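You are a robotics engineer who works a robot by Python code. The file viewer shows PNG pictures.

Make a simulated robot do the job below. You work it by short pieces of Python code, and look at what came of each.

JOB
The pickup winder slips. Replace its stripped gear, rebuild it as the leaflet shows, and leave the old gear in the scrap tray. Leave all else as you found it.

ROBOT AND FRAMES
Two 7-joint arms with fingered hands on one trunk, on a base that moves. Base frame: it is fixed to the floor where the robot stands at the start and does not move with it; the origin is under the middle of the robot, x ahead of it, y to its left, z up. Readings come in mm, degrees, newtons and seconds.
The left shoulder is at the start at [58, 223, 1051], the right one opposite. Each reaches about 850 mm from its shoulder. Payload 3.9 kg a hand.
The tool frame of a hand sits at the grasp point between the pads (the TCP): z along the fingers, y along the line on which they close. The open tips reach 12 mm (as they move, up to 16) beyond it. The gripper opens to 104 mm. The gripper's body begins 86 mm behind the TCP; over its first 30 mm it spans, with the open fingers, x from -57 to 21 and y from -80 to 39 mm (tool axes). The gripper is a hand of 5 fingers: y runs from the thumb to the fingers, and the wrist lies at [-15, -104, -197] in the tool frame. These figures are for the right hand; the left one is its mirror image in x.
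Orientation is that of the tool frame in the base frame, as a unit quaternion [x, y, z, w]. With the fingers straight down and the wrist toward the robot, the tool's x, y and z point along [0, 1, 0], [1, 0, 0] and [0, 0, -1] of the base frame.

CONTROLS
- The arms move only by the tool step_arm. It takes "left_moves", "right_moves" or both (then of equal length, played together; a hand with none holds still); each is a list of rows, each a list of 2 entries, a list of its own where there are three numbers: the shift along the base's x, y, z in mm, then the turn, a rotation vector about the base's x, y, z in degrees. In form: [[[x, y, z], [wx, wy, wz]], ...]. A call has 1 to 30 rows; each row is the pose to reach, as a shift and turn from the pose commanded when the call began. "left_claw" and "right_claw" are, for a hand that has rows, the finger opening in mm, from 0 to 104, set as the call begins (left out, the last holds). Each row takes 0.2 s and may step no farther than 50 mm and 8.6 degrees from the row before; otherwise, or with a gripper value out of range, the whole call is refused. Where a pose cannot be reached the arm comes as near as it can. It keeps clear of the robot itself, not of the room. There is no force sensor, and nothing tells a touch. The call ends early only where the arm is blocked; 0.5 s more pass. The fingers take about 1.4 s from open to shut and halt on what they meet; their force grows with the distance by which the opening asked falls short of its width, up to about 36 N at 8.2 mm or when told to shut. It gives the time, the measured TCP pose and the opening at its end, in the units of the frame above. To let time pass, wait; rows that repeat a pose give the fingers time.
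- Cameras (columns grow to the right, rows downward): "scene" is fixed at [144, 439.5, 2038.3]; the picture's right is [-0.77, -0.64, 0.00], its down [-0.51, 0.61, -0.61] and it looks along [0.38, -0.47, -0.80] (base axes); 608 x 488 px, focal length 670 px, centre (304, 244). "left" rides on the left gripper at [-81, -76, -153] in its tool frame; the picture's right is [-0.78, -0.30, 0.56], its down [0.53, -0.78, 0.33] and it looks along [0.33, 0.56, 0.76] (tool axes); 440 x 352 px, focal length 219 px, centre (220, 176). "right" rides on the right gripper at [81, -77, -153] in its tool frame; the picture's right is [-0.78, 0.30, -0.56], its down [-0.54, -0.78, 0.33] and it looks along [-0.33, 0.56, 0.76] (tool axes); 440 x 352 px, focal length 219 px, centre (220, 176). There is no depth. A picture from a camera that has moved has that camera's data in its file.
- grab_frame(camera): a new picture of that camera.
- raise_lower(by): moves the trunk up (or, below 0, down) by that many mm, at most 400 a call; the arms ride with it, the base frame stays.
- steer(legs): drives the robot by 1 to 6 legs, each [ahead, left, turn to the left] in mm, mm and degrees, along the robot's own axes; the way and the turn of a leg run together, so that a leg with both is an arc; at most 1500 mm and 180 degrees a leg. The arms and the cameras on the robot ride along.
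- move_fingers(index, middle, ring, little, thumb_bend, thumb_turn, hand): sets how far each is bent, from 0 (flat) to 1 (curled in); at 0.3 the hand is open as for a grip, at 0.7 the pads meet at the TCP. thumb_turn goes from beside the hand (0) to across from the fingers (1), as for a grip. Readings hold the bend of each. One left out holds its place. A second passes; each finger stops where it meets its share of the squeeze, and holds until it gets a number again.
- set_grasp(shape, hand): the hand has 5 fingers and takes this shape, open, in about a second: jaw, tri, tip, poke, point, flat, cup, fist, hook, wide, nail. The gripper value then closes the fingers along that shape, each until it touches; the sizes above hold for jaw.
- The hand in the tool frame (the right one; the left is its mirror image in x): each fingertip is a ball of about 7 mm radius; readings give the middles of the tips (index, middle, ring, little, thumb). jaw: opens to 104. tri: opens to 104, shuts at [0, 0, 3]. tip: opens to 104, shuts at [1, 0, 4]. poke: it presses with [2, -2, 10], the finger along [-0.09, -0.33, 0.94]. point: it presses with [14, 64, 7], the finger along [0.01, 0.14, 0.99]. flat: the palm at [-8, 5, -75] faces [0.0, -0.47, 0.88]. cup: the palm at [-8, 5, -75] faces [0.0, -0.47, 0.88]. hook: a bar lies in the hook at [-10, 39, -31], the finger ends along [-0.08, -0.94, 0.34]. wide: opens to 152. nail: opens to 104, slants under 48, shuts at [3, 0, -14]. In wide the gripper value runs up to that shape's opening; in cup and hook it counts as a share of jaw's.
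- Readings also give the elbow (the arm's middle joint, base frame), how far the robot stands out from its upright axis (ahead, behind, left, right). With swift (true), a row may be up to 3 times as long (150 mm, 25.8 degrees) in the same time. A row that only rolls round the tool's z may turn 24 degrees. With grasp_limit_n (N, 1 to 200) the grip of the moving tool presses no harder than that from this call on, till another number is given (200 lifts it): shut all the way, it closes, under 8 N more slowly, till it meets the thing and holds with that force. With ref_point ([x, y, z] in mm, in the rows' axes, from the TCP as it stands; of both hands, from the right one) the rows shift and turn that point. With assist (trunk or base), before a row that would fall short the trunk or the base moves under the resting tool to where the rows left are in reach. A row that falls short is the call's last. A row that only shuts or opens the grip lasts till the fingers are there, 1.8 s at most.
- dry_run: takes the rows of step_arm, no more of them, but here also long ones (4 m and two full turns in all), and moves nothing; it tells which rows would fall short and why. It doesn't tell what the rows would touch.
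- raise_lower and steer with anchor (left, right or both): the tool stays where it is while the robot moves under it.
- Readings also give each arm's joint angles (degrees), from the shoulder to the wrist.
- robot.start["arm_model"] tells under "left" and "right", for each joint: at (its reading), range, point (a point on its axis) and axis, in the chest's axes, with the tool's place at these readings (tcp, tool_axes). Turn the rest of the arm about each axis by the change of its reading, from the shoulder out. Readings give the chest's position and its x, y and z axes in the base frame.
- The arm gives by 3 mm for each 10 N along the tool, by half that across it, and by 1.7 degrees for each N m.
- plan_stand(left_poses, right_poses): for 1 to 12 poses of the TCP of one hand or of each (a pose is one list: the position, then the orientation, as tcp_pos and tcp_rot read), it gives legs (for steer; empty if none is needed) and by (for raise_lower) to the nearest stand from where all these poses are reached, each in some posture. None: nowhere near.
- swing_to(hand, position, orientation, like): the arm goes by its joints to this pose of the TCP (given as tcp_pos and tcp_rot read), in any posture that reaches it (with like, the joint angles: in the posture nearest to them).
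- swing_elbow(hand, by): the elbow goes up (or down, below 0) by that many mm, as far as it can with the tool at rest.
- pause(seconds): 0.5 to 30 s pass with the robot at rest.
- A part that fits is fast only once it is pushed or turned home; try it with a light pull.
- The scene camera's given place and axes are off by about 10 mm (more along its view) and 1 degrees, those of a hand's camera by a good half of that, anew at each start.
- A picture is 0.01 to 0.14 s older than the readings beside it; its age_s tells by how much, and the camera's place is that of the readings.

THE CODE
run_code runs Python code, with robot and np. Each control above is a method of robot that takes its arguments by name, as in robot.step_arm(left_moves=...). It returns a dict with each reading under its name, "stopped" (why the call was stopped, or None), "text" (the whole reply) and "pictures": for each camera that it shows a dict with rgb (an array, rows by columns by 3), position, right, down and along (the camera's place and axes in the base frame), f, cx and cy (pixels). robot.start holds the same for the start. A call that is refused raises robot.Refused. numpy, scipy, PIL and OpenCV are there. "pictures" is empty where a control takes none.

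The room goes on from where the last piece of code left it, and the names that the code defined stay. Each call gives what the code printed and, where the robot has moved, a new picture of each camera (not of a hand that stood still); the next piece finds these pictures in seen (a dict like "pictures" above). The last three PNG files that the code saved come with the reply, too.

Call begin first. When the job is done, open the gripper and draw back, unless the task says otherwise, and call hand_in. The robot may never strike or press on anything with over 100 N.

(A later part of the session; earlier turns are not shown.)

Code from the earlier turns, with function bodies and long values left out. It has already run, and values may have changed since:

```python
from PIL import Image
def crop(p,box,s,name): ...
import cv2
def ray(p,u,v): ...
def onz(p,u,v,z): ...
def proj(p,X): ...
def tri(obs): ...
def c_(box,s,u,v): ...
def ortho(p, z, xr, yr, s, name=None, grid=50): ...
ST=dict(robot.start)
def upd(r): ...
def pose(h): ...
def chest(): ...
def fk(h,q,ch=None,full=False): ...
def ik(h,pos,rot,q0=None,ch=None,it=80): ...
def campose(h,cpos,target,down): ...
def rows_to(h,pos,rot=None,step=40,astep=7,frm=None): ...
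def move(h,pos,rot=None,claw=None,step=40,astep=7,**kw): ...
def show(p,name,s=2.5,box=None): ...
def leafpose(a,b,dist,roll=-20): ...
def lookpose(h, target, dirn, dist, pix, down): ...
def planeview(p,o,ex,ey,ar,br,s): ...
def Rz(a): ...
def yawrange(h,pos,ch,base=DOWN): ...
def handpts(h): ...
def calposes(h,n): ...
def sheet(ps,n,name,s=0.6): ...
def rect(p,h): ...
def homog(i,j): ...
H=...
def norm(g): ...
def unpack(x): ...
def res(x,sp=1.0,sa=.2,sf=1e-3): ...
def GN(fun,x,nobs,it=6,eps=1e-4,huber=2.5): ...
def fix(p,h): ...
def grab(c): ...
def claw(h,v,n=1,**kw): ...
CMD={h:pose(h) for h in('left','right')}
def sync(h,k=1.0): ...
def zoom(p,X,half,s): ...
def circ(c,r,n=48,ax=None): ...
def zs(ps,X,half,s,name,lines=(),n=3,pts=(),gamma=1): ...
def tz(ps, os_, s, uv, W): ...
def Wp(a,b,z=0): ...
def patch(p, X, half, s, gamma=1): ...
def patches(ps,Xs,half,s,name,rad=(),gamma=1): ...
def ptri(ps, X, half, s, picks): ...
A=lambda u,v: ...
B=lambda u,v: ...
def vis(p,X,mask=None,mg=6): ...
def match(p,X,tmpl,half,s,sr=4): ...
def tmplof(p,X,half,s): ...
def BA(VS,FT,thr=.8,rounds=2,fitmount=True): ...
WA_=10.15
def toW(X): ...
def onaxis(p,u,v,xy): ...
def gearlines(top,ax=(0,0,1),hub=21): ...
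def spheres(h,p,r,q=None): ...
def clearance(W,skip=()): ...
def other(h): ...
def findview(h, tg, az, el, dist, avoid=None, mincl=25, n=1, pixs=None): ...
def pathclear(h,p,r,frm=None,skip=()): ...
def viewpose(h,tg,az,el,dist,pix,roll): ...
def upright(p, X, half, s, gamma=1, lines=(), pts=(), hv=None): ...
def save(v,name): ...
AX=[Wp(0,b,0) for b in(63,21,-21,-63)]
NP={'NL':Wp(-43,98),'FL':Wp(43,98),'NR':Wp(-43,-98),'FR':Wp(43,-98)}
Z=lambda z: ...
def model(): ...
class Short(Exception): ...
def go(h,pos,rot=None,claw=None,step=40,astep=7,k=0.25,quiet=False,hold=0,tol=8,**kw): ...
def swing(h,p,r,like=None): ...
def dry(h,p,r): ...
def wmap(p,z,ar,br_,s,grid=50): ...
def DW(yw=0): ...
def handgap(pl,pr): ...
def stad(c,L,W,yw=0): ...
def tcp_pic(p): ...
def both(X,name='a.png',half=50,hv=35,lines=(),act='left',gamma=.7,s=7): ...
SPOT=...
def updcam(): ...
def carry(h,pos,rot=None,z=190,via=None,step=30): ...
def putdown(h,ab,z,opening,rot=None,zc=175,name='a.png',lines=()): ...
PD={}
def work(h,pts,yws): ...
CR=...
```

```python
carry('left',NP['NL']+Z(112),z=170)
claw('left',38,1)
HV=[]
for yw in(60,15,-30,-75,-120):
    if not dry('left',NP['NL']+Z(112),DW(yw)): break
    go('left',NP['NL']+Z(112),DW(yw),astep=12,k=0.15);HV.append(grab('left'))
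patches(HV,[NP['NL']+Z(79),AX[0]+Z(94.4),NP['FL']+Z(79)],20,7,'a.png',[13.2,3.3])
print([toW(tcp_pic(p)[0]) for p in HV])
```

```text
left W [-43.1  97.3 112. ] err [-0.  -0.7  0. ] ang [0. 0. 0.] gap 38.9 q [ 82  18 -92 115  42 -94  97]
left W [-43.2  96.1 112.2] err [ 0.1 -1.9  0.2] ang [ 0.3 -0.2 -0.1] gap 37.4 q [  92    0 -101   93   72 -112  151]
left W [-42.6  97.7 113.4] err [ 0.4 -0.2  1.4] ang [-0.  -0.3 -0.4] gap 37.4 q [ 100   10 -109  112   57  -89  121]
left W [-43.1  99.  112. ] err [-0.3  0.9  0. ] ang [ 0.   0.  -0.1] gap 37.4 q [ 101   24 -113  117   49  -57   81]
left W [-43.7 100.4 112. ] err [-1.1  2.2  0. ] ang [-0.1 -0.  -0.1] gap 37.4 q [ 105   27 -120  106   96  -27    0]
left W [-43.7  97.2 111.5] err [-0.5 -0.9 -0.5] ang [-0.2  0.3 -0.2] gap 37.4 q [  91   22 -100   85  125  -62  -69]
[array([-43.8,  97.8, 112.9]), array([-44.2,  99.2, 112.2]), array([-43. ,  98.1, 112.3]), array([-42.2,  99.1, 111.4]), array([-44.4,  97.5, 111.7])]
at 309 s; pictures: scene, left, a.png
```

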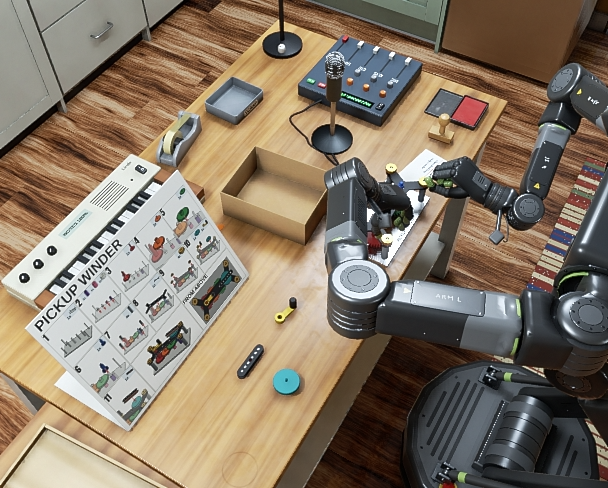

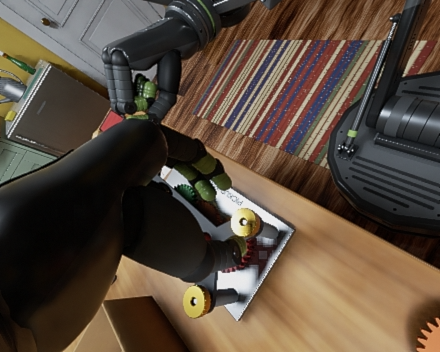

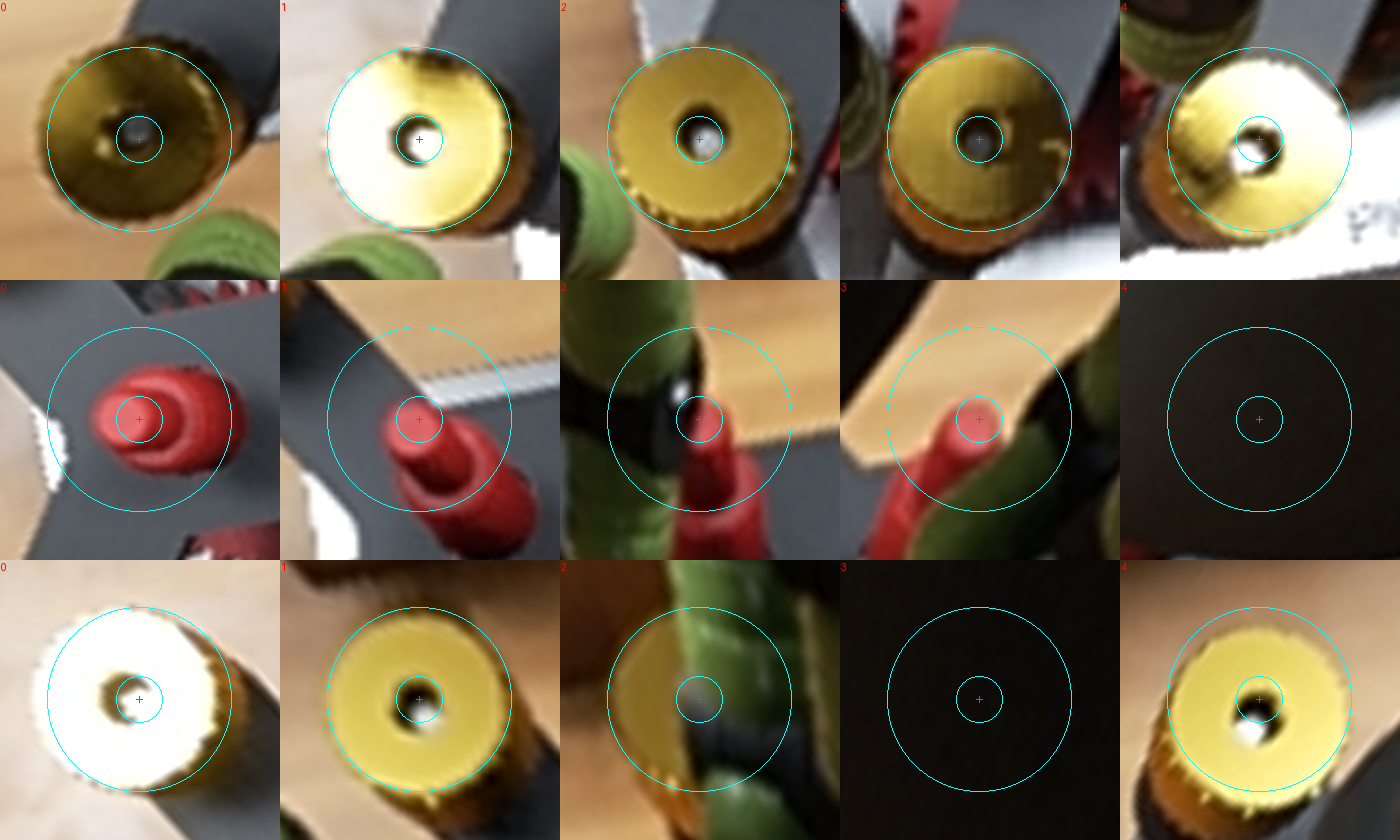

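```python
NC={'NL':NP['NL']+[0.3,0.4,0],'FL':NP['FL']+[-0.6,0.5,0],'NR':NP['NR'].copy(),'FR':NP['FR'].copy()}
o0=grab('right')
go('left',NC['NL']+Z(80),DW(-120),step=10,k=0)
claw('left',0,2,grasp_limit_n=15)
print(ST['left_fingertips'])
go('left',NC['NL']+Z(80),DW(-80),astep=5,k=0)
o1=grab('right')
def cmpv(ps,X,half,hv,s,name,gamma=.7,lines=(),n=None):
    sheet([upright({**ps[0],'rgb':p['rgb']},X,half,s,gamma=gamma,hv=hv,lines=lines)['rgb'] for p in ps],n or len(ps),name,1)
cmpv([o0,o1],Wp(-20,60,50),65,55,5.5,'a.png')
d=cv2.absdiff(o0['rgb'],o1['rgb']);Image.fromarray(cv2.resize(np.clip(d.astype(int)*3,0,255).astype(np.uint8),None,fx=2,fy=2)).save('b.png')
```

```text
left W [-43.9  98.1  80.6] err [-1.2 -0.5  0.6] ang [-0.2  0.3  0. ] gap 37.4 q [  87   22 -101   83  123  -60  -71]
[[-8.6, 14.0, 3.9], [8.7, 15.5, 2.3], [25.4, -6.7, -59.6], [35.8, -8.7, -65.1], [0.1, -19.2, 3.4]]
left W [-43.   97.3  80.9] err [-0.2 -1.1  0.9] ang [ 0.1  0.2 -0. ] gap 16.4 q [  99   26 -119  102  100  -27  -12]
at 314 s; pictures: scene, left, a.png, b.png
```

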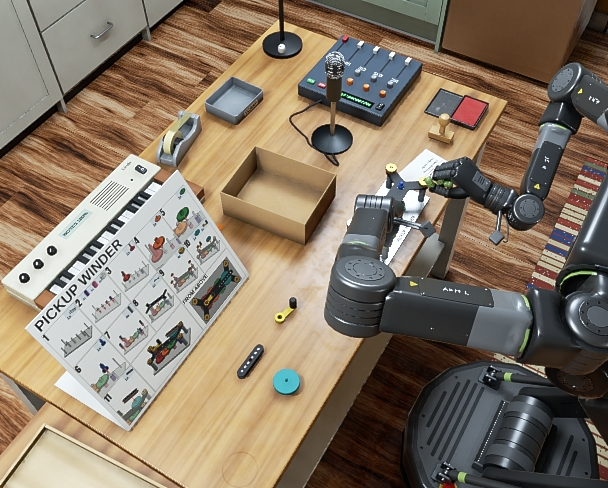

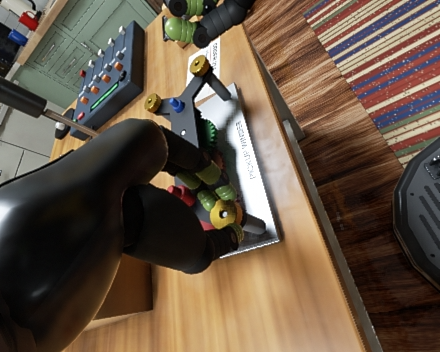

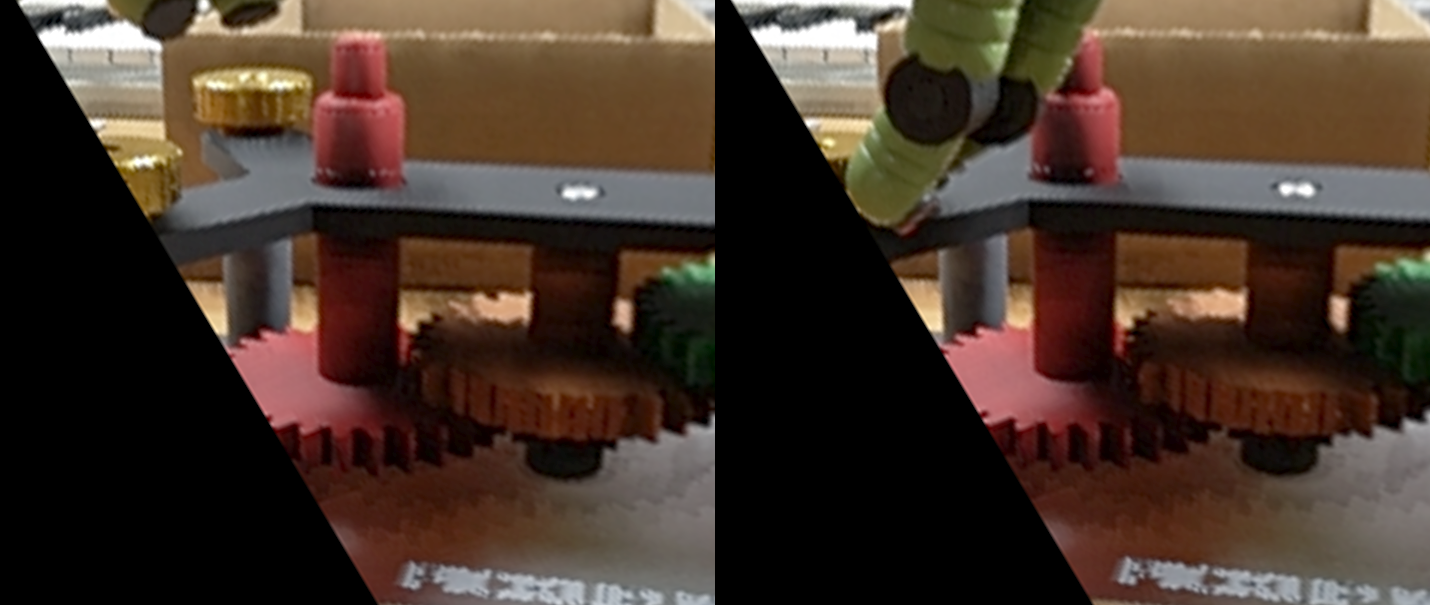

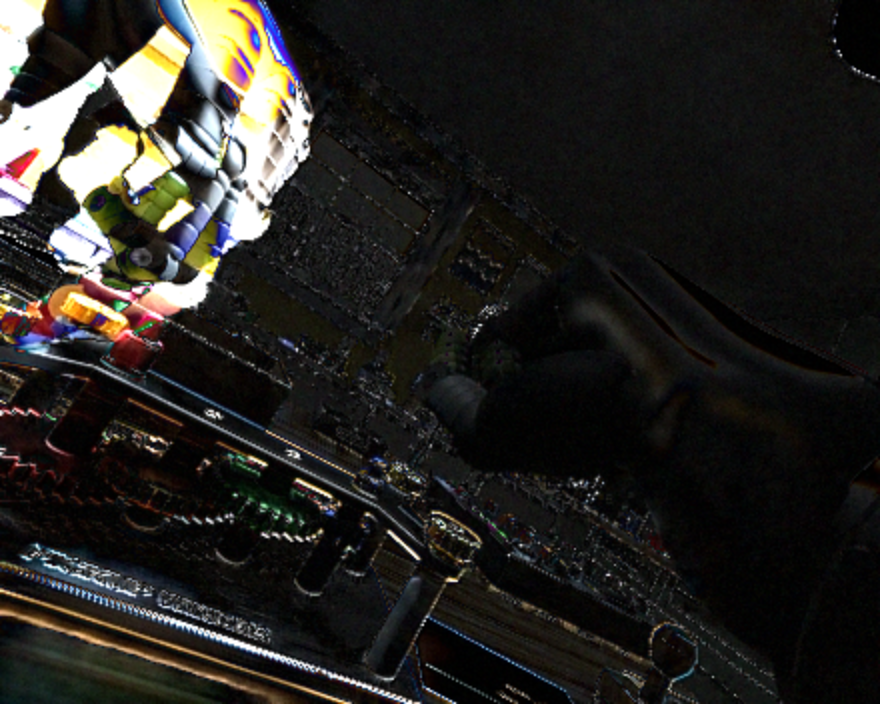

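```python
go('left',NC['NL']+Z(80),DW(60),astep=7,k=0)
print(ST['left_fingertips'])
claw('left',38,2)
go('left',NC['NL']+Z(110),DW(60),step=15,k=0)
OR3=viewpose('right',Wp(-20,90,80),17,10,250,(365,176),-30)
print(toW(OR3[0]),clearance(spheres('right',*OR3)),[round(handgap((NC['NL']+Z(80),DW(y)),OR3)) for y in(-120,-60,0,60)])
go('right',*OR3,step=20)
o2=grab('right')
NUTL=lambda n,dz=0:[circ(NC[n]+Z(79+dz),13.2),circ(NC[n]+Z(70.7+dz),13.2),circ(NC[n]+Z(66),11)]
cmpv([o2],Wp(-10,90,75),50,30,11,'a.png',lines=NUTL('NL')+NUTL('FL'))
```

```text
left W [-42.9  97.8  80.3] err [-0.2 -0.6  0.3] ang [ 0.4 -0.2 -0.1] gap 16.9 q [  89   -1 -105   90   70 -108  152]
[[-9.8, 14.6, 4.1], [8.3, 16.0, 3.0], [25.4, -3.7, -66.3], [36.7, -5.2, -71.3], [-0.9, -17.0, 3.0]]
left W [-44.3  98.7 110.7] err [-1.7  0.   0.7] ang [ 0.1 -0.  -0.2] gap 38.6 q [  95   -1 -105   92   76 -108  153]
[-74.  -37.8 117.2] (np.float64(32.40427717948633), 'winder') [79, 82, 39, 42]
right W [-74.8 -38.7 118. ] err [-0.7 -1.   0.8] ang [0.  0.1 0.1] gap 95.9 q [  59   51 -121  130  -65  -93  114]
at 323 s; pictures: scene, right, left, a.png
```

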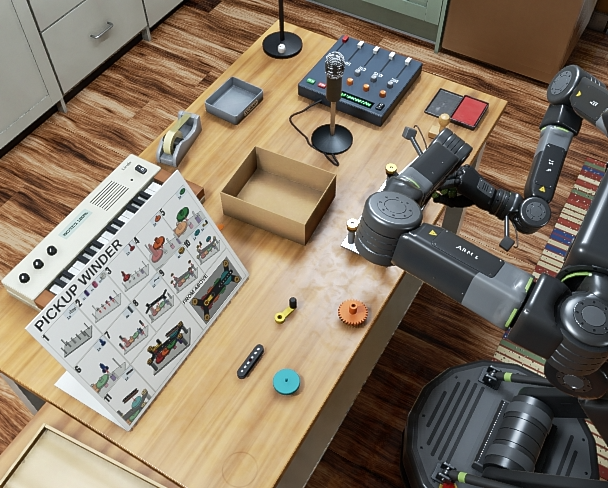

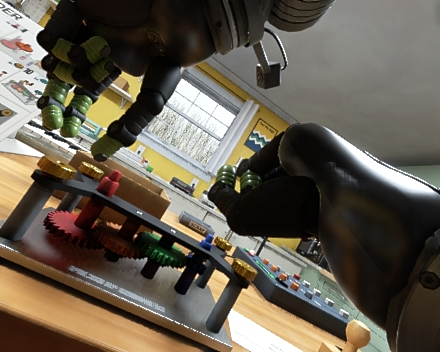

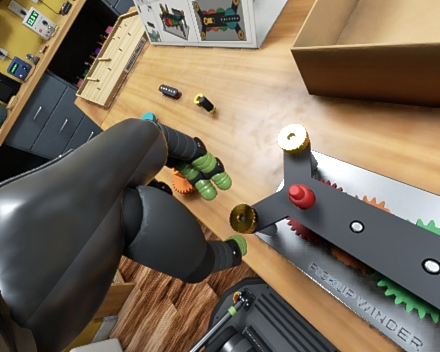

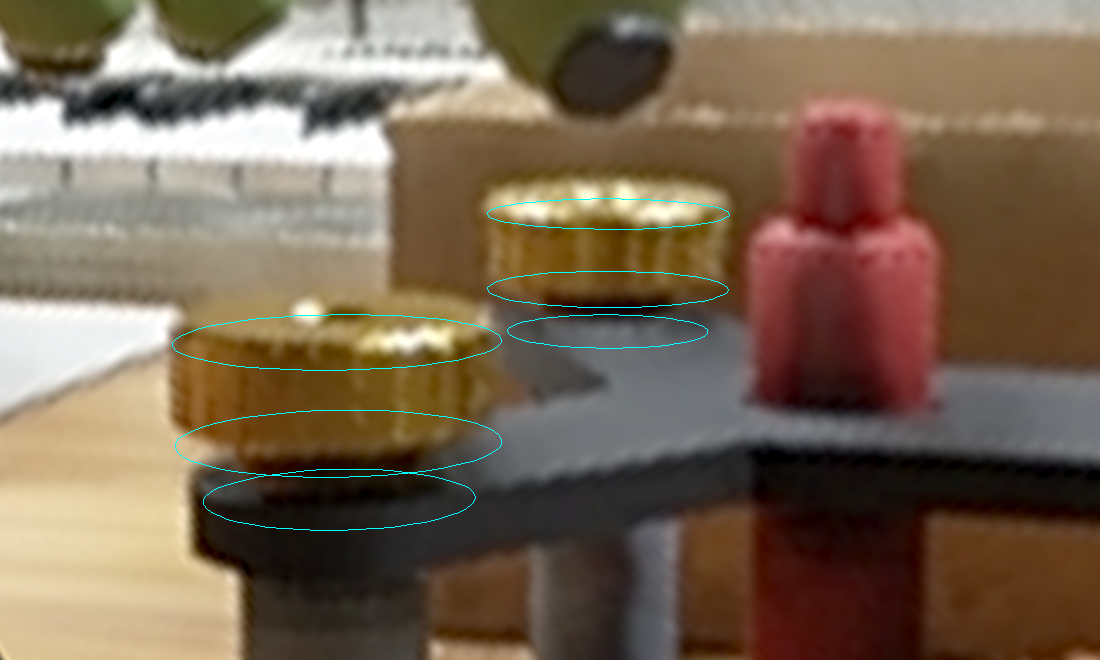

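```python
def stroke(h,n,y0,y1,z=80,z1=None,f=15,obs=True,up=22,astep=8):
    c=NC[n]
    go(h,c+Z(z+up),DW(y0),astep=16,k=0.15,quiet=True)
    go(h,c+Z(z),DW(y0),step=12,k=0,quiet=True)
    claw(h,0,1,grasp_limit_n=f)
    t0=[ST[h+'_fingertips'][i][1] for i in(0,1,4)]
    go(h,c+Z(z if z1 is None else z1),DW(y1),astep=astep,k=0,quiet=True)
    t1=[ST[h+'_fingertips'][i][1] for i in(0,1,4)];e=pose(h)[0]-CMD[h][0];ea=(pose(h)[1]*CMD[h][1].inv()).as_rotvec(degrees=True)
    claw(h,38,1)
    go(h,c+Z(z+up),DW(y1),step=15,k=0,quiet=True)
    print(n,'tips',t0,t1,'err',e,ea)
    if obs: return grab(other(h))
def shift(p0,p1,X,half,hv,s=10):
    a=cv2.cvtColor(upright(p0,X,half,s,hv=hv)['rgb'],cv2.COLOR_RGB2LAB).astype(np.float32);b=cv2.cvtColor(upright({**p0,'rgb':p1['rgb']},X,half+8,s,hv=hv+8)['rgb'],cv2.COLOR_RGB2LAB).astype(np.float32)
    c=cv2.matchTemplate(cv2.GaussianBlur(b,(0,0),3),cv2.GaussianBlur(a,(0,0),3),cv2.TM_CCOEFF_NORMED);i,j=np.unravel_index(c.argmax(),c.shape)
    return round(j/s-8,1),round(8-i/s,1),round(float(c.max()),2)
OS=[o2]
for i in range(3):
    OS.append(stroke('left','NL',-120,60,80+0.5*i))
    print(shift(o2,OS[-1],NC['NL']+Z(76),16,7),shift(o2,OS[-1],AX[0]+Z(72),14,14))
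cmpv(OS,NC['NL']+Z(74),20,18,9,'a.png',lines=NUTL('NL'))
```

```text
NL tips [15.9, 17.4, -18.8] [15.3, 15.2, -16.7] err [-0.8 -0.7  0.1] [-0.  -0.2 -0.1]
(np.float64(0.4), np.float64(0.5), 0.96) (np.float64(0.4), np.float64(0.1), 0.99)
left err [-1.2  0.5 -1.3] [   0.     0.1 -126. ] ['time_s: 339.6', "left hand out of reach, approached as far as the arm can: row 4 (row 4: the arm would meet the robot's body; short by 0.0 mm and 6.0 degrees)", "left joints allow a turn about the tool's z of: [0.0, 0.0]", 'trunk travel left (down, up): [-300.0, 92.0]', 'robot x, y, heading: [173.2, -413.3, 9.7]', 'stands out: [509.0, 369.0, 293.0, 540.0]', 'chest position: [157.8, -418.4, 1180.9]', 'chest axes: [[0.9855, 0.1656, -0.036], [-0.1656, 0.9862, 0.0013], [0.0357, 0.0047, 0.9994]]'] [114.0, -22.2, -144.6, 66.4, 141.4, -87.6, 172.6]
Traceback (most recent call last):
  File "code62", line 20, in <module>
    OS.append(stroke('left','NL',-120,60,80+0.5*i))
              ~~~~~~^^^^^^^^^^^^^^^^^^^^^^^^^^^^^^
  File "code62", line 4, in stroke
    go(h,c+Z(z+up),DW(y0),astep=16,k=0.15,quiet=True)
    ~~^^^^^^^^^^^^^^^^^^^^^^^^^^^^^^^^^^^^^^^^^^^^^^^
  File "code42", line 14, in go
    print(h,'err',e,ea,[l for l in r['text'].split('\n') if not l.startswith(('left_','right_'))],ST[h+'_joint angles']);sync(h);raise Short()
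                                                                                                                                 ^^^^^^^^^^^^^
Short
at 340 s; pictures: scene, left
```

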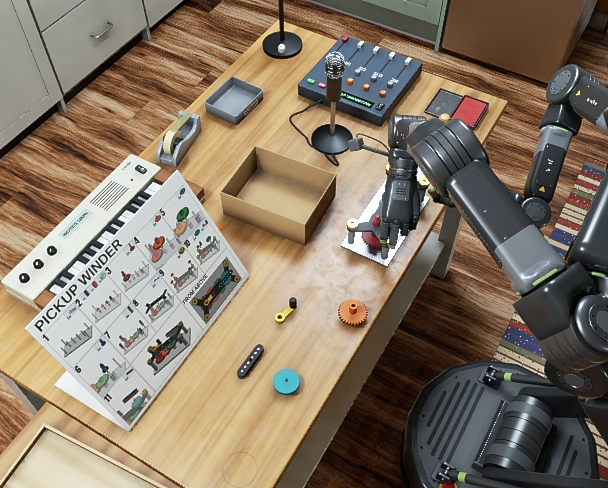

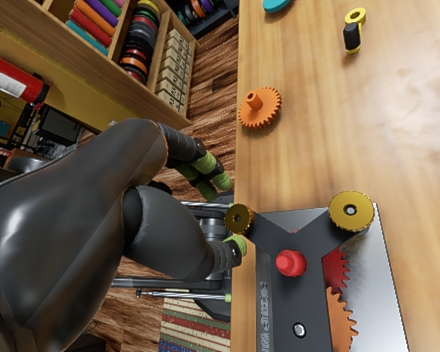

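```python
def yawof(h):
    y=CMD[h][1].apply([0,1,0]);return np.degrees(np.arctan2(y[1],y[0]))-WA_
def turn(h,pos,y1,astep=8,k=0,**kw):
    y0=(yawof(h)+180)%360-180;n=int(np.ceil(abs(y1-y0)/170));p0=CMD[h][0].copy()
    if n<=1: return go(h,pos,DW(y1),astep=astep,k=k,quiet=True,**kw)
    # one call with explicit rows
    m=int(np.ceil(abs(y1-y0)/astep));assert m<=30
    r0=CMD[h][1];rows=[];pos=np.array(pos,float)
    for i in range(1,m+1):
        ri=DW(y0+(y1-y0)*i/m);rows.append([((pos-p0)*i/m).tolist(),(ri*r0.inv()).as_rotvec(degrees=True).tolist()])
    r=upd(robot.step_arm(**{h+'_moves':rows},**kw));CMD[h]=(pos,DW(y1))
    p,rr=pose(h);e=p-pos;ea=(rr*CMD[h][1].inv()).as_rotvec(degrees=True)
    if r.get('stopped') or np.linalg.norm(e)>8 or np.linalg.norm(ea)>4 or 'short' in r['text']:
        print(h,'err',e,ea,[l for l in r['text'].split('\n') if not l.startswith(('left_','right_'))],ST[h+'_joint angles']);sync(h);raise Short()
    if k: sync(h,k)
    return r
print(yawof('left'))
go('left',NC['NL']+Z(103),DW(20),astep=8,k=0.4)
for yw in(-10,-40,-70,-100): go('left',NC['NL']+Z(103),DW(yw),astep=8,k=0.3)
def stroke(h,n,y0,y1,z=80,z1=None,f=15,obs=True,up=22,astep=8):
    c=NC[n]
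    turn(h,c+Z(z+up),y0,astep=14,k=0.15)
    go(h,c+Z(z),DW(y0),step=12,k=0,quiet=True)
    claw(h,0,1,grasp_limit_n=f)
    t0=[ST[h+'_fingertips'][i][1] for i in(0,1,4)]
    turn(h,c+Z(z if z1 is None else z1),y1,astep=astep)
    t1=[ST[h+'_fingertips'][i][1] for i in(0,1,4)];e=pose(h)[0]-CMD[h][0];ea=(pose(h)[1]*CMD[h][1].inv()).as_rotvec(degrees=True)
    claw(h,38,1)
    go(h,c+Z(z+up),DW(y1),step=15,k=0,quiet=True)
    print(n,'tips',t0,t1,'err',e,ea,np.round(ST[h+'_joint angles']))
    if obs: return grab(other(h))
for i in range(3):
    OS.append(stroke('left','NL',-120,60,80.5+0.5*i))
    print(shift(o2,OS[-1],NC['NL']+Z(76),16,7),shift(o2,OS[-1],AX[0]+Z(72),14,14))
cmpv(OS,NC['NL']+Z(74),18,18,8,'a.png',lines=NUTL('NL'))
```

```text
114.0386433769338
left W [-40.5  98.1 103.7] err [2.2 0.1 0.7] ang [-0.1  0.3  0.3] gap 38.0 q [ 105    5 -118  108   64  -82  130]
left W [-42.4  98.3 103.8] err [0.2 0.  0.8] ang [-0.1  0.2 -0.1] gap 38.0 q [ 104   15 -118  115   50  -67  106]
left W [-39.8  99.3 102.1] err [ 2.6  1.4 -0.9] ang [-0.3 -0.  -0.1] gap 38.0 q [ 107   21 -124  114   48  -40   78]
left W [-42.9  98.1 103. ] err [-0.2 -0.3  0. ] ang [ 0.1 -0.2 -0.1] gap 37.9 q [ 110   23 -128  107   87  -20   16]
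left W [-43.4  97.7 103.2] err [-0.6 -0.8  0.2] ang [-0.   0.1 -0.1] gap 37.9 q [  95   26 -109   94  119  -44  -48]
NL tips [14.0, 13.7, -18.7] [14.3, 14.6, -17.6] err [0.5 0.4 0.5] [ 0.2  0.2 -0.1] [  92.   -1. -105.   91.   73. -108.  152.]
(np.float64(0.3), np.float64(0.9), 0.92) (np.float64(0.5), np.float64(0.1), 0.99)
NL tips [14.1, 13.2, -17.3] [14.4, 14.3, -17.3] err [-0.5 -0.1  1.6] [ 0.1 -0.1  0.2] [  92.   -0. -105.   92.   72. -108.  152.]
(np.float64(0.3), np.float64(1.7), 0.9) (np.float64(0.5), np.float64(0.4), 0.98)
NL tips [13.8, 13.8, -18.8] [13.8, 13.8, -18.4] err [0.3 0.8 2.1] [ 0.2 -0.2  0.2] [  92.   -1. -105.   91.   73. -108.  152.]
(np.float64(0.3), np.float64(2.2), 0.88) (np.float64(0.3), np.float64(0.3), 0.98)
at 388 s; pictures: scene, left, a.png
```

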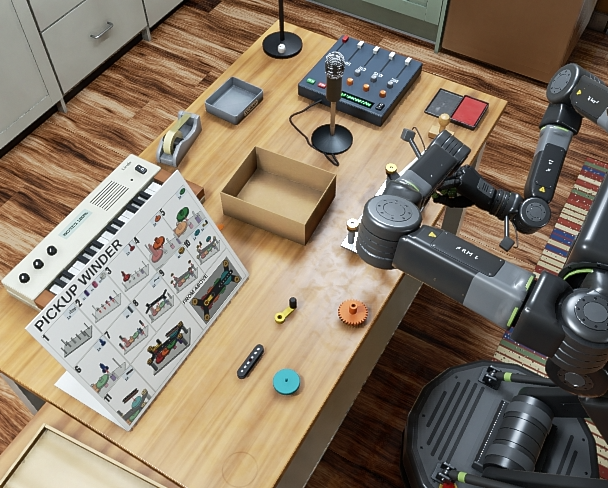

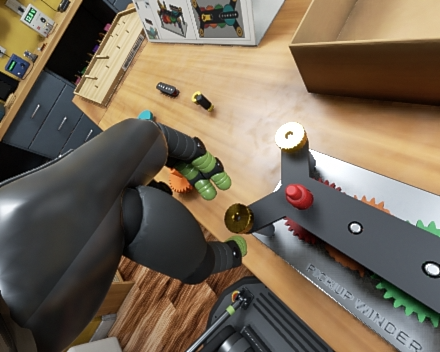

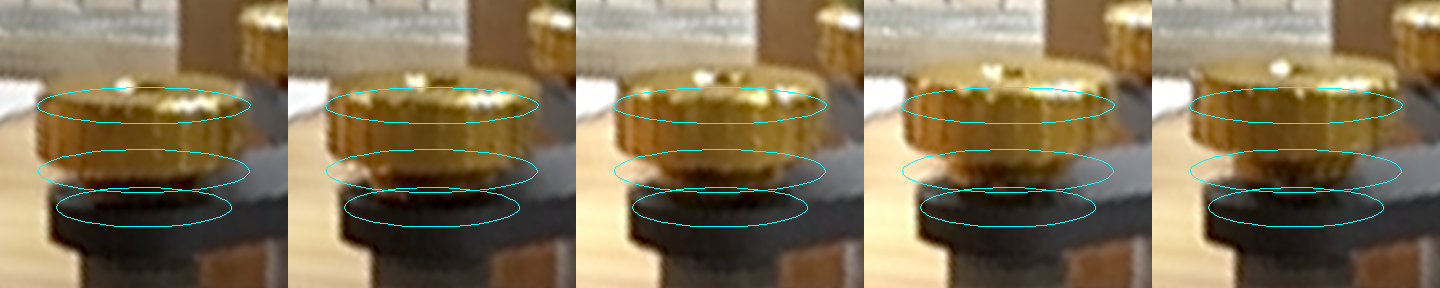

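```python
def stroke2(h,n,y0,y1,z,z1,f=15,up=22,astep=8):
    c=NC[n]
    turn(h,c+Z(z+up),y0,astep=14,k=0.15)
    go(h,c+Z(z),DW(y0),step=12,k=0,quiet=True)
    claw(h,0,1,grasp_limit_n=f)
    turn(h,c+Z(z1),y1,astep=astep)
    return grab(other(h))
def release(h,up=22,op=38):
    claw(h,op,1);go(h,CMD[h][0]+Z(up),step=15,k=0,quiet=True);return grab(other(h))
HS=[stroke2('left','NL',-120,60,82.4,84.4)]
cmpv([OS[-1],HS[-1]],NC['NL']+Z(76),25,20,10,'a.png',lines=NUTL('NL'))
print(shift(OS[-1],HS[-1],NC['NL']+Z(76),10,6),shift(OS[-1],HS[-1],AX[1]+Z(50),14,14))
```

```text
(np.float64(0.7), np.float64(0.9), 0.56) (np.float64(0.2), np.float64(0.1), 0.99)
at 399 s; pictures: scene, left, a.png
```

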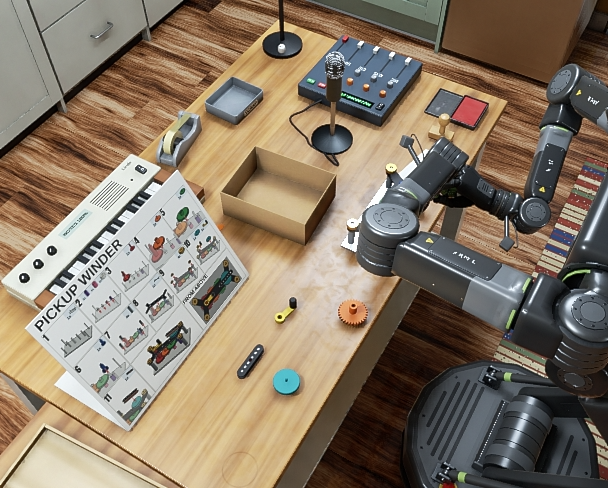

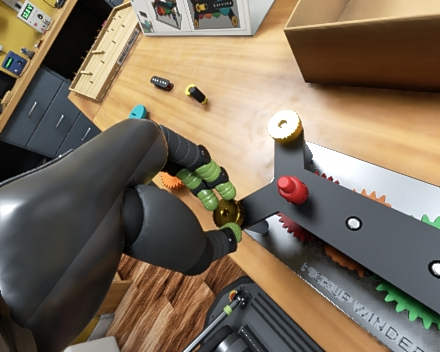

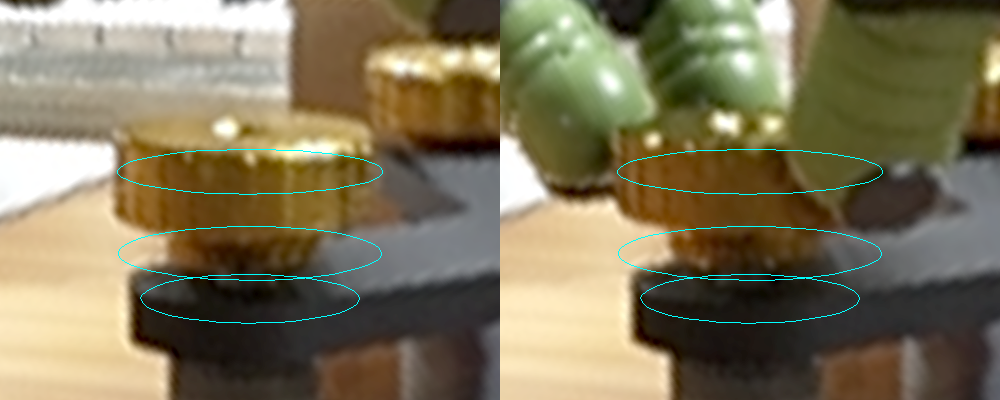

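```python
def sidept(p,c,lat,z):
    d=c-p['position'];d[2]=0;d/=np.linalg.norm(d);rt=np.cross(d,[0,0,1]);return c+rt*lat+Z(z)
rise=2.9;cnt=6
for i in range(8):
    release('left')
    HS.append(stroke2('left','NL',-120,60,79+rise,79+rise+2));cnt+=1
    s=shift(HS[-2],HS[-1],sidept(HS[-1],NC['NL'],-6,71+rise),8,3.5);b=shift(HS[-2],HS[-1],AX[1]+Z(50),14,14)
    d=s[1]-b[1];print(cnt,s,b,round(d,2));rise+=0.48
    if d>1.1 or d<0.1: break
cmpv(HS,NC['NL']+Z(76),18,18,8,'a.png',n=5)
```

```text
7 (np.float64(0.5), np.float64(-0.3), 0.96) (np.float64(0.1), np.float64(-0.6), 0.98) 0.3
8 (np.float64(0.5), np.float64(0.2), 0.99) (np.float64(0.1), np.float64(0.0), 0.99) 0.2
9 (np.float64(0.0), np.float64(2.0), 0.99) (np.float64(-0.3), np.float64(0.2), 0.99) 1.8
at 438 s; pictures: scene, a.png
```

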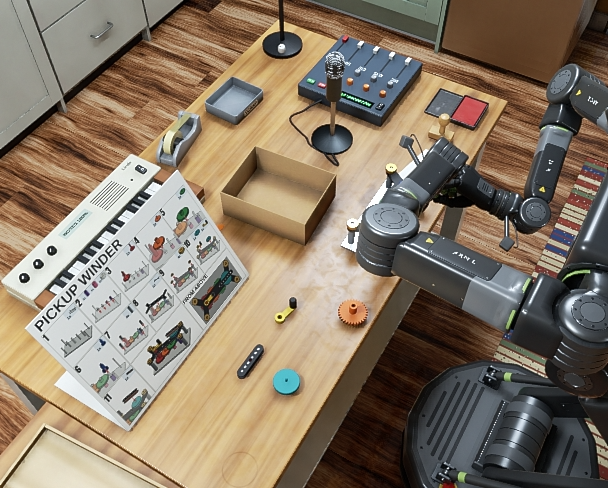

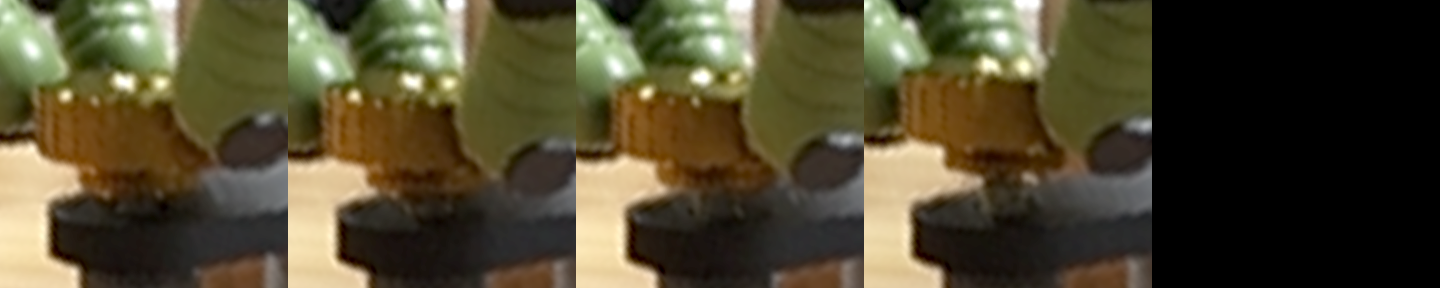

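```python
print(toW(CMD['left'][0]))
go('left',CMD['left'][0]+Z(4),step=2,k=0)
a=grab('right')
go('left',CMD['left'][0]+Z(10),step=2.5,k=0)
b=grab('right')
cmpv([a,b],NC['NL']+Z(80),28,25,10,'a.png',lines=[circ(NC['NL']+Z(76),3),circ(NC['NL']+Z(66),11)])
```

```text
[-42.6  98.3  84.9]
left W [-43.2  98.8  90.5] err [-0.6  0.3  1.6] ang [-0.3  0.3 -0.1] gap 17.5 q [  89    0 -104   91   70 -108  152]
left W [-42.3  98.6  99.6] err [0.3 0.3 0.7] ang [-0.2  0.3 -0.1] gap 17.5 q [  93   -1 -107   91   74 -106  152]
at 441 s; pictures: scene, left, a.png
```

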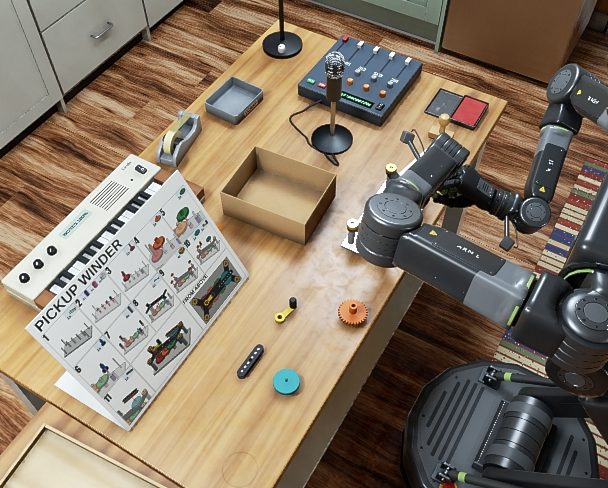

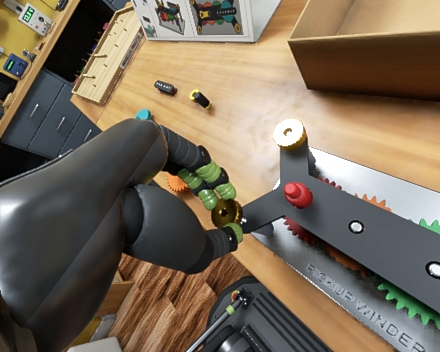

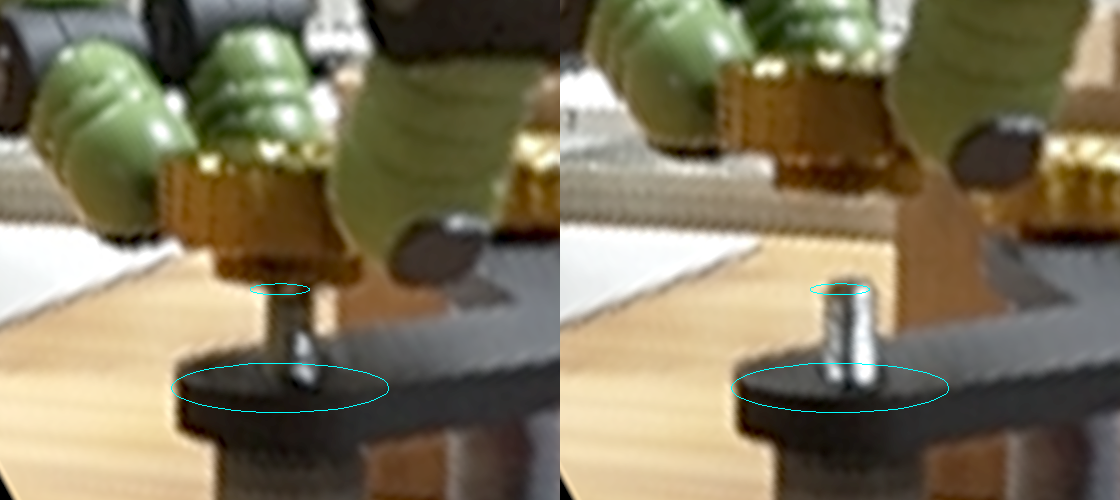

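```python
go('left',NC['NL']+Z(150),step=15,quiet=True)
go('left',Wp(-30,200,150),DW(0),step=25,quiet=True)
PD['NL']=putdown('left',SPOT['NL'],13.0,40,zc=150,lines=[circ(Wp(*SPOT['NL'],13),13.2)])
```

```text
left W [-24.8 340.7  25.7] err [0.  0.7 0.7] ang [ 0.1  0.  -0.1] gap 19.0 q [  92   55 -124  119   29  -55   93]
left W [-24.8 339.5  12.8] err [ 0.3 -0.5 -0.2] ang [-0.  -0.1  0.1] gap 19.0 q [  90   55 -123  118   27  -55   94]
[-25.7 339.5  12.9]
at 453 s; pictures: scene, left, a.png
```

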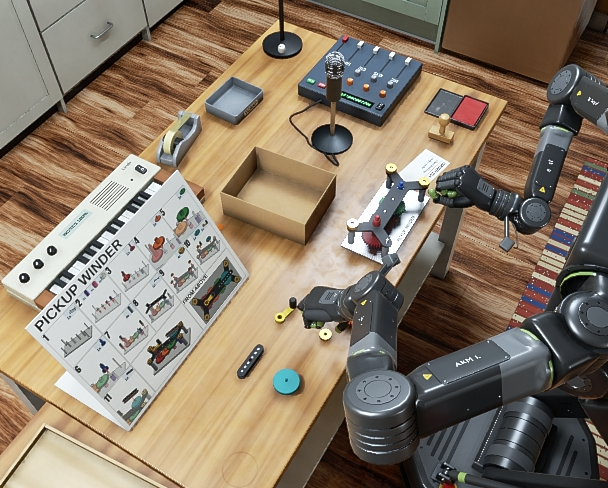

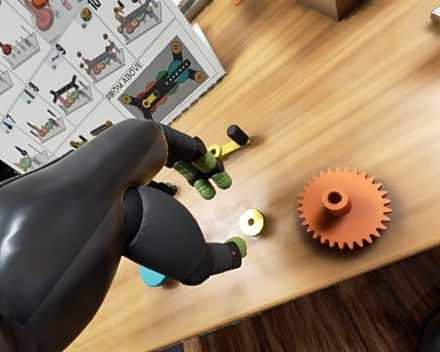

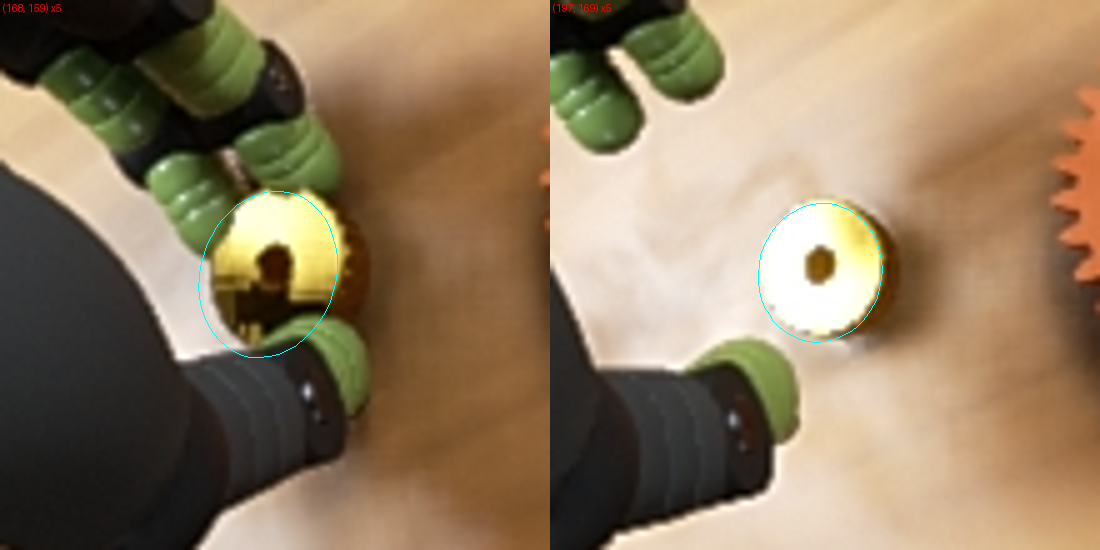

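```python
def unscrew(h,n,y0,y1,first=0,last=9):
    H=[]
    for i in range(first,last):
        rise=0.47*i*abs(y1-y0)/180;z=max(80,79+rise)
        H.append(stroke2(h,n,y0,y1,z,z+(2 if i>=7 else 0.5)))
        print(i+1,ST[h+'_finger_gap'],pose(h)[0]-CMD[h][0],np.round(ST[h+'_joint angles']))
        if i<last-1: release(h)
    return H
carry('left',NC['FL']+Z(112),z=150)
claw('left',38,1)
for yw in(60,-30,-120):
    if not dry('left',NC['FL']+Z(102),DW(yw)): raise Short()
    turn('left',NC['FL']+Z(102),yw,astep=12,k=.2)
H=unscrew('left','FL',-120,60)
cmpv(H,NC['FL']+Z(76),18,18,8,'a.png',n=5)
```

```text
left W [ 42.7  99.4 110.8] err [ 0.   0.9 -1.2] ang [ 0.1 -0.1 -0.1] gap 41.2 q [  97   14 -111   97   54  -69   97]
Traceback (most recent call last):
  File "code68", line 14, in <module>
    turn('left',NC['FL']+Z(102),yw,astep=12,k=.2)
    ~~~~^^^^^^^^^^^^^^^^^^^^^^^^^^^^^^^^^^^^^^^^^
  File "code63", line 6, in turn
    if n<=1: return go(h,pos,DW(y1),astep=astep,k=k,quiet=True,**kw)
                    ~~^^^^^^^^^^^^^^^^^^^^^^^^^^^^^^^^^^^^^^^^^^^^^^
  File "code42", line 10, in go
    r=upd(robot.step_arm(**a,**kw))
          ~~~~~~~~~~~~~~^^^^^^^^^^
Refused: row 2 steps farther than a row can; nothing moved
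at 458 s; pictures: scene, left
```

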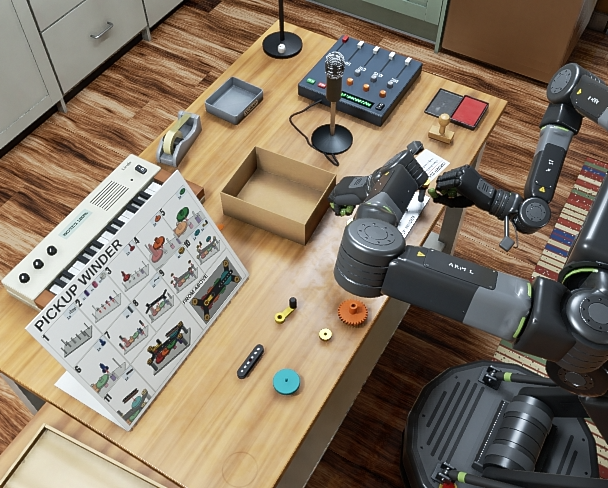

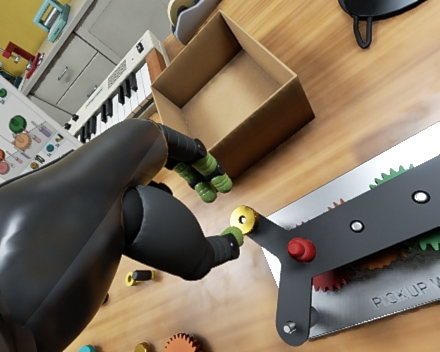

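```python
def stroke2(h,n,y0,y1,z,z1,f=15,up=22,astep=8):
    c=NC[n]
    turn(h,c+Z(z+up),y0,astep=8.3,k=0.15)
    go(h,c+Z(z),DW(y0),step=12,k=0,quiet=True)
    claw(h,0,1,grasp_limit_n=f)
    turn(h,c+Z(z1),y1,astep=astep)
    return grab(other(h))
for yw in(60,-30,-120):
    if not dry('left',NC['FL']+Z(102),DW(yw)): raise Short()
    turn('left',NC['FL']+Z(102),yw,astep=8,k=.2)
H=unscrew('left','FL',-120,60)
cmpv(H,NC['FL']+Z(76),18,18,8,'a.png',n=5)
```

```text
1 15.6 [ 1.   0.1 -0.9] [  85.   -3. -102.   70.   61. -103.  135.]
2 17.1 [ 0.2 -0.  -0.4] [  83.   -2.  -99.   70.   58. -105.  134.]
3 16.3 [ 0.3 -0.7  0.7] [  83.   -2.  -99.   70.   58. -105.  134.]
4 17.0 [ 0.9  1.  -0.1] [  84.   -3. -100.   70.   59. -105.  134.]
5 19.1 [ 0.6  0.8 -0.5] [  84.   -2. -100.   71.   59. -105.  134.]
6 16.3 [-0.3 -0.2 -1.8] [  83.   -2.  -98.   71.   58. -106.  133.]
7 16.4 [-0.3 -2.2  0.5] [  83.   -2.  -99.   70.   58. -106.  134.]
8 17.8 [ 0.5 -0.6 -1.1] [  84.   -2.  -99.   71.   59. -105.  134.]
9 18.2 [-0.2  0.3 -0.6] [  84.   -2. -100.   70.   60. -105.  134.]
at 593 s; pictures: scene, left, a.png
```

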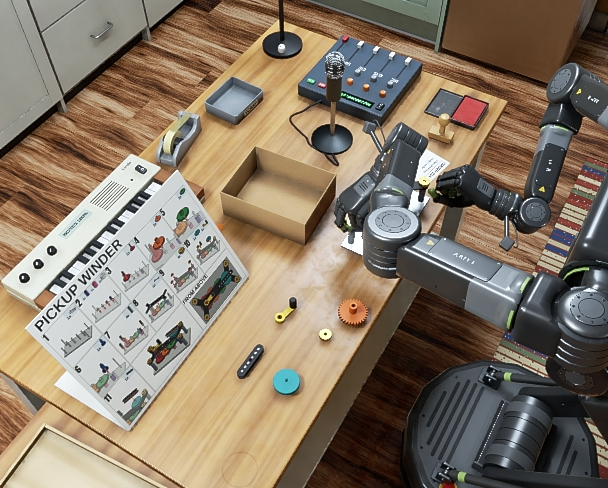

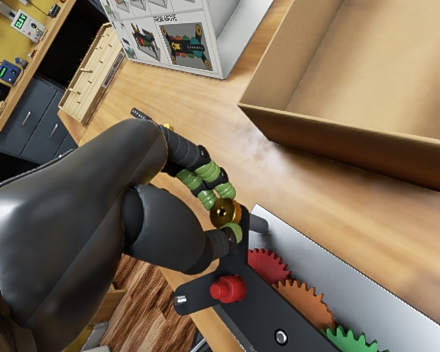

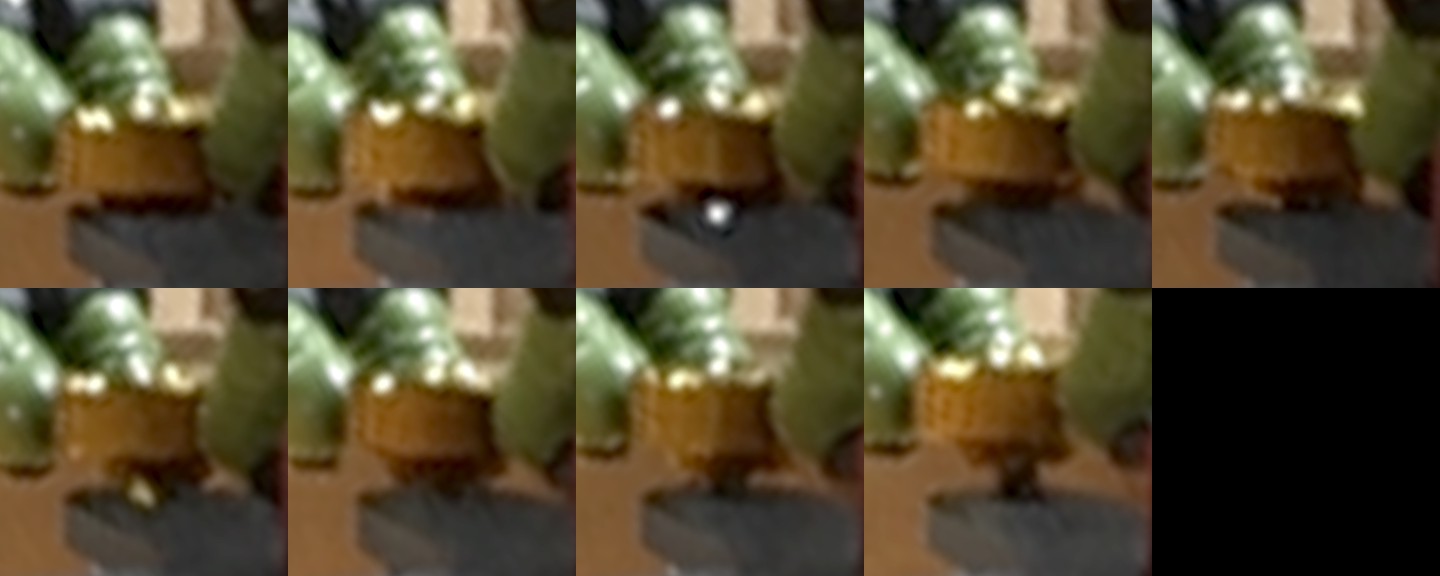

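```python
go('left',CMD['left'][0]+Z(3),step=1.5,k=0)
a=grab('right');s=shift(H[-1],a,sidept(a,NC['FL'],-5,79),8,5);print(s)
assert s[1]>2
go('left',CMD['left'][0]+Z(11),step=2.5,k=0)
b=grab('right')
cmpv([a,b],NC['FL']+Z(80),28,25,10,'b.png',lines=[circ(NC['FL']+Z(76),3),circ(NC['FL']+Z(66),11)])
go('left',NC['FL']+Z(150),step=15,quiet=True)
go('left',Wp(0,200,150),DW(0),step=25,quiet=True)
PD['FL']=putdown('left',SPOT['FL'],13.0,40,zc=150,lines=[circ(Wp(*SPOT['FL'],13),13.2)])
```

```text
left W [41.5 98.4 88.1] err [-1.  -0.3  0.3] ang [-0.3  0.4  0.3] gap 18.0 q [  84   -3  -99   70   60 -105  134]
(np.float64(1.9), np.float64(2.9), 0.89)
left W [41.4 98.4 98.5] err [-1.1 -0.3 -0.3] ang [-0.2  0.4  0.2] gap 15.8 q [  85   -2  -98   71   60 -106  133]
left W [-25.6 396.   23.8] err [-0.8  0.9 -1.2] ang [ 0.   0.1 -0.1] gap 16.2 q [  81   65 -113  116   29  -49   80]
left W [-25.1 395.5  11.3] err [-0.2  0.5 -1.7] ang [ 0.   0.  -0.1] gap 16.2 q [  79   64 -113  115   27  -49   82]
[-24.5 395.7  12.9]
at 608 s; pictures: scene, left, b.png, a.png
```

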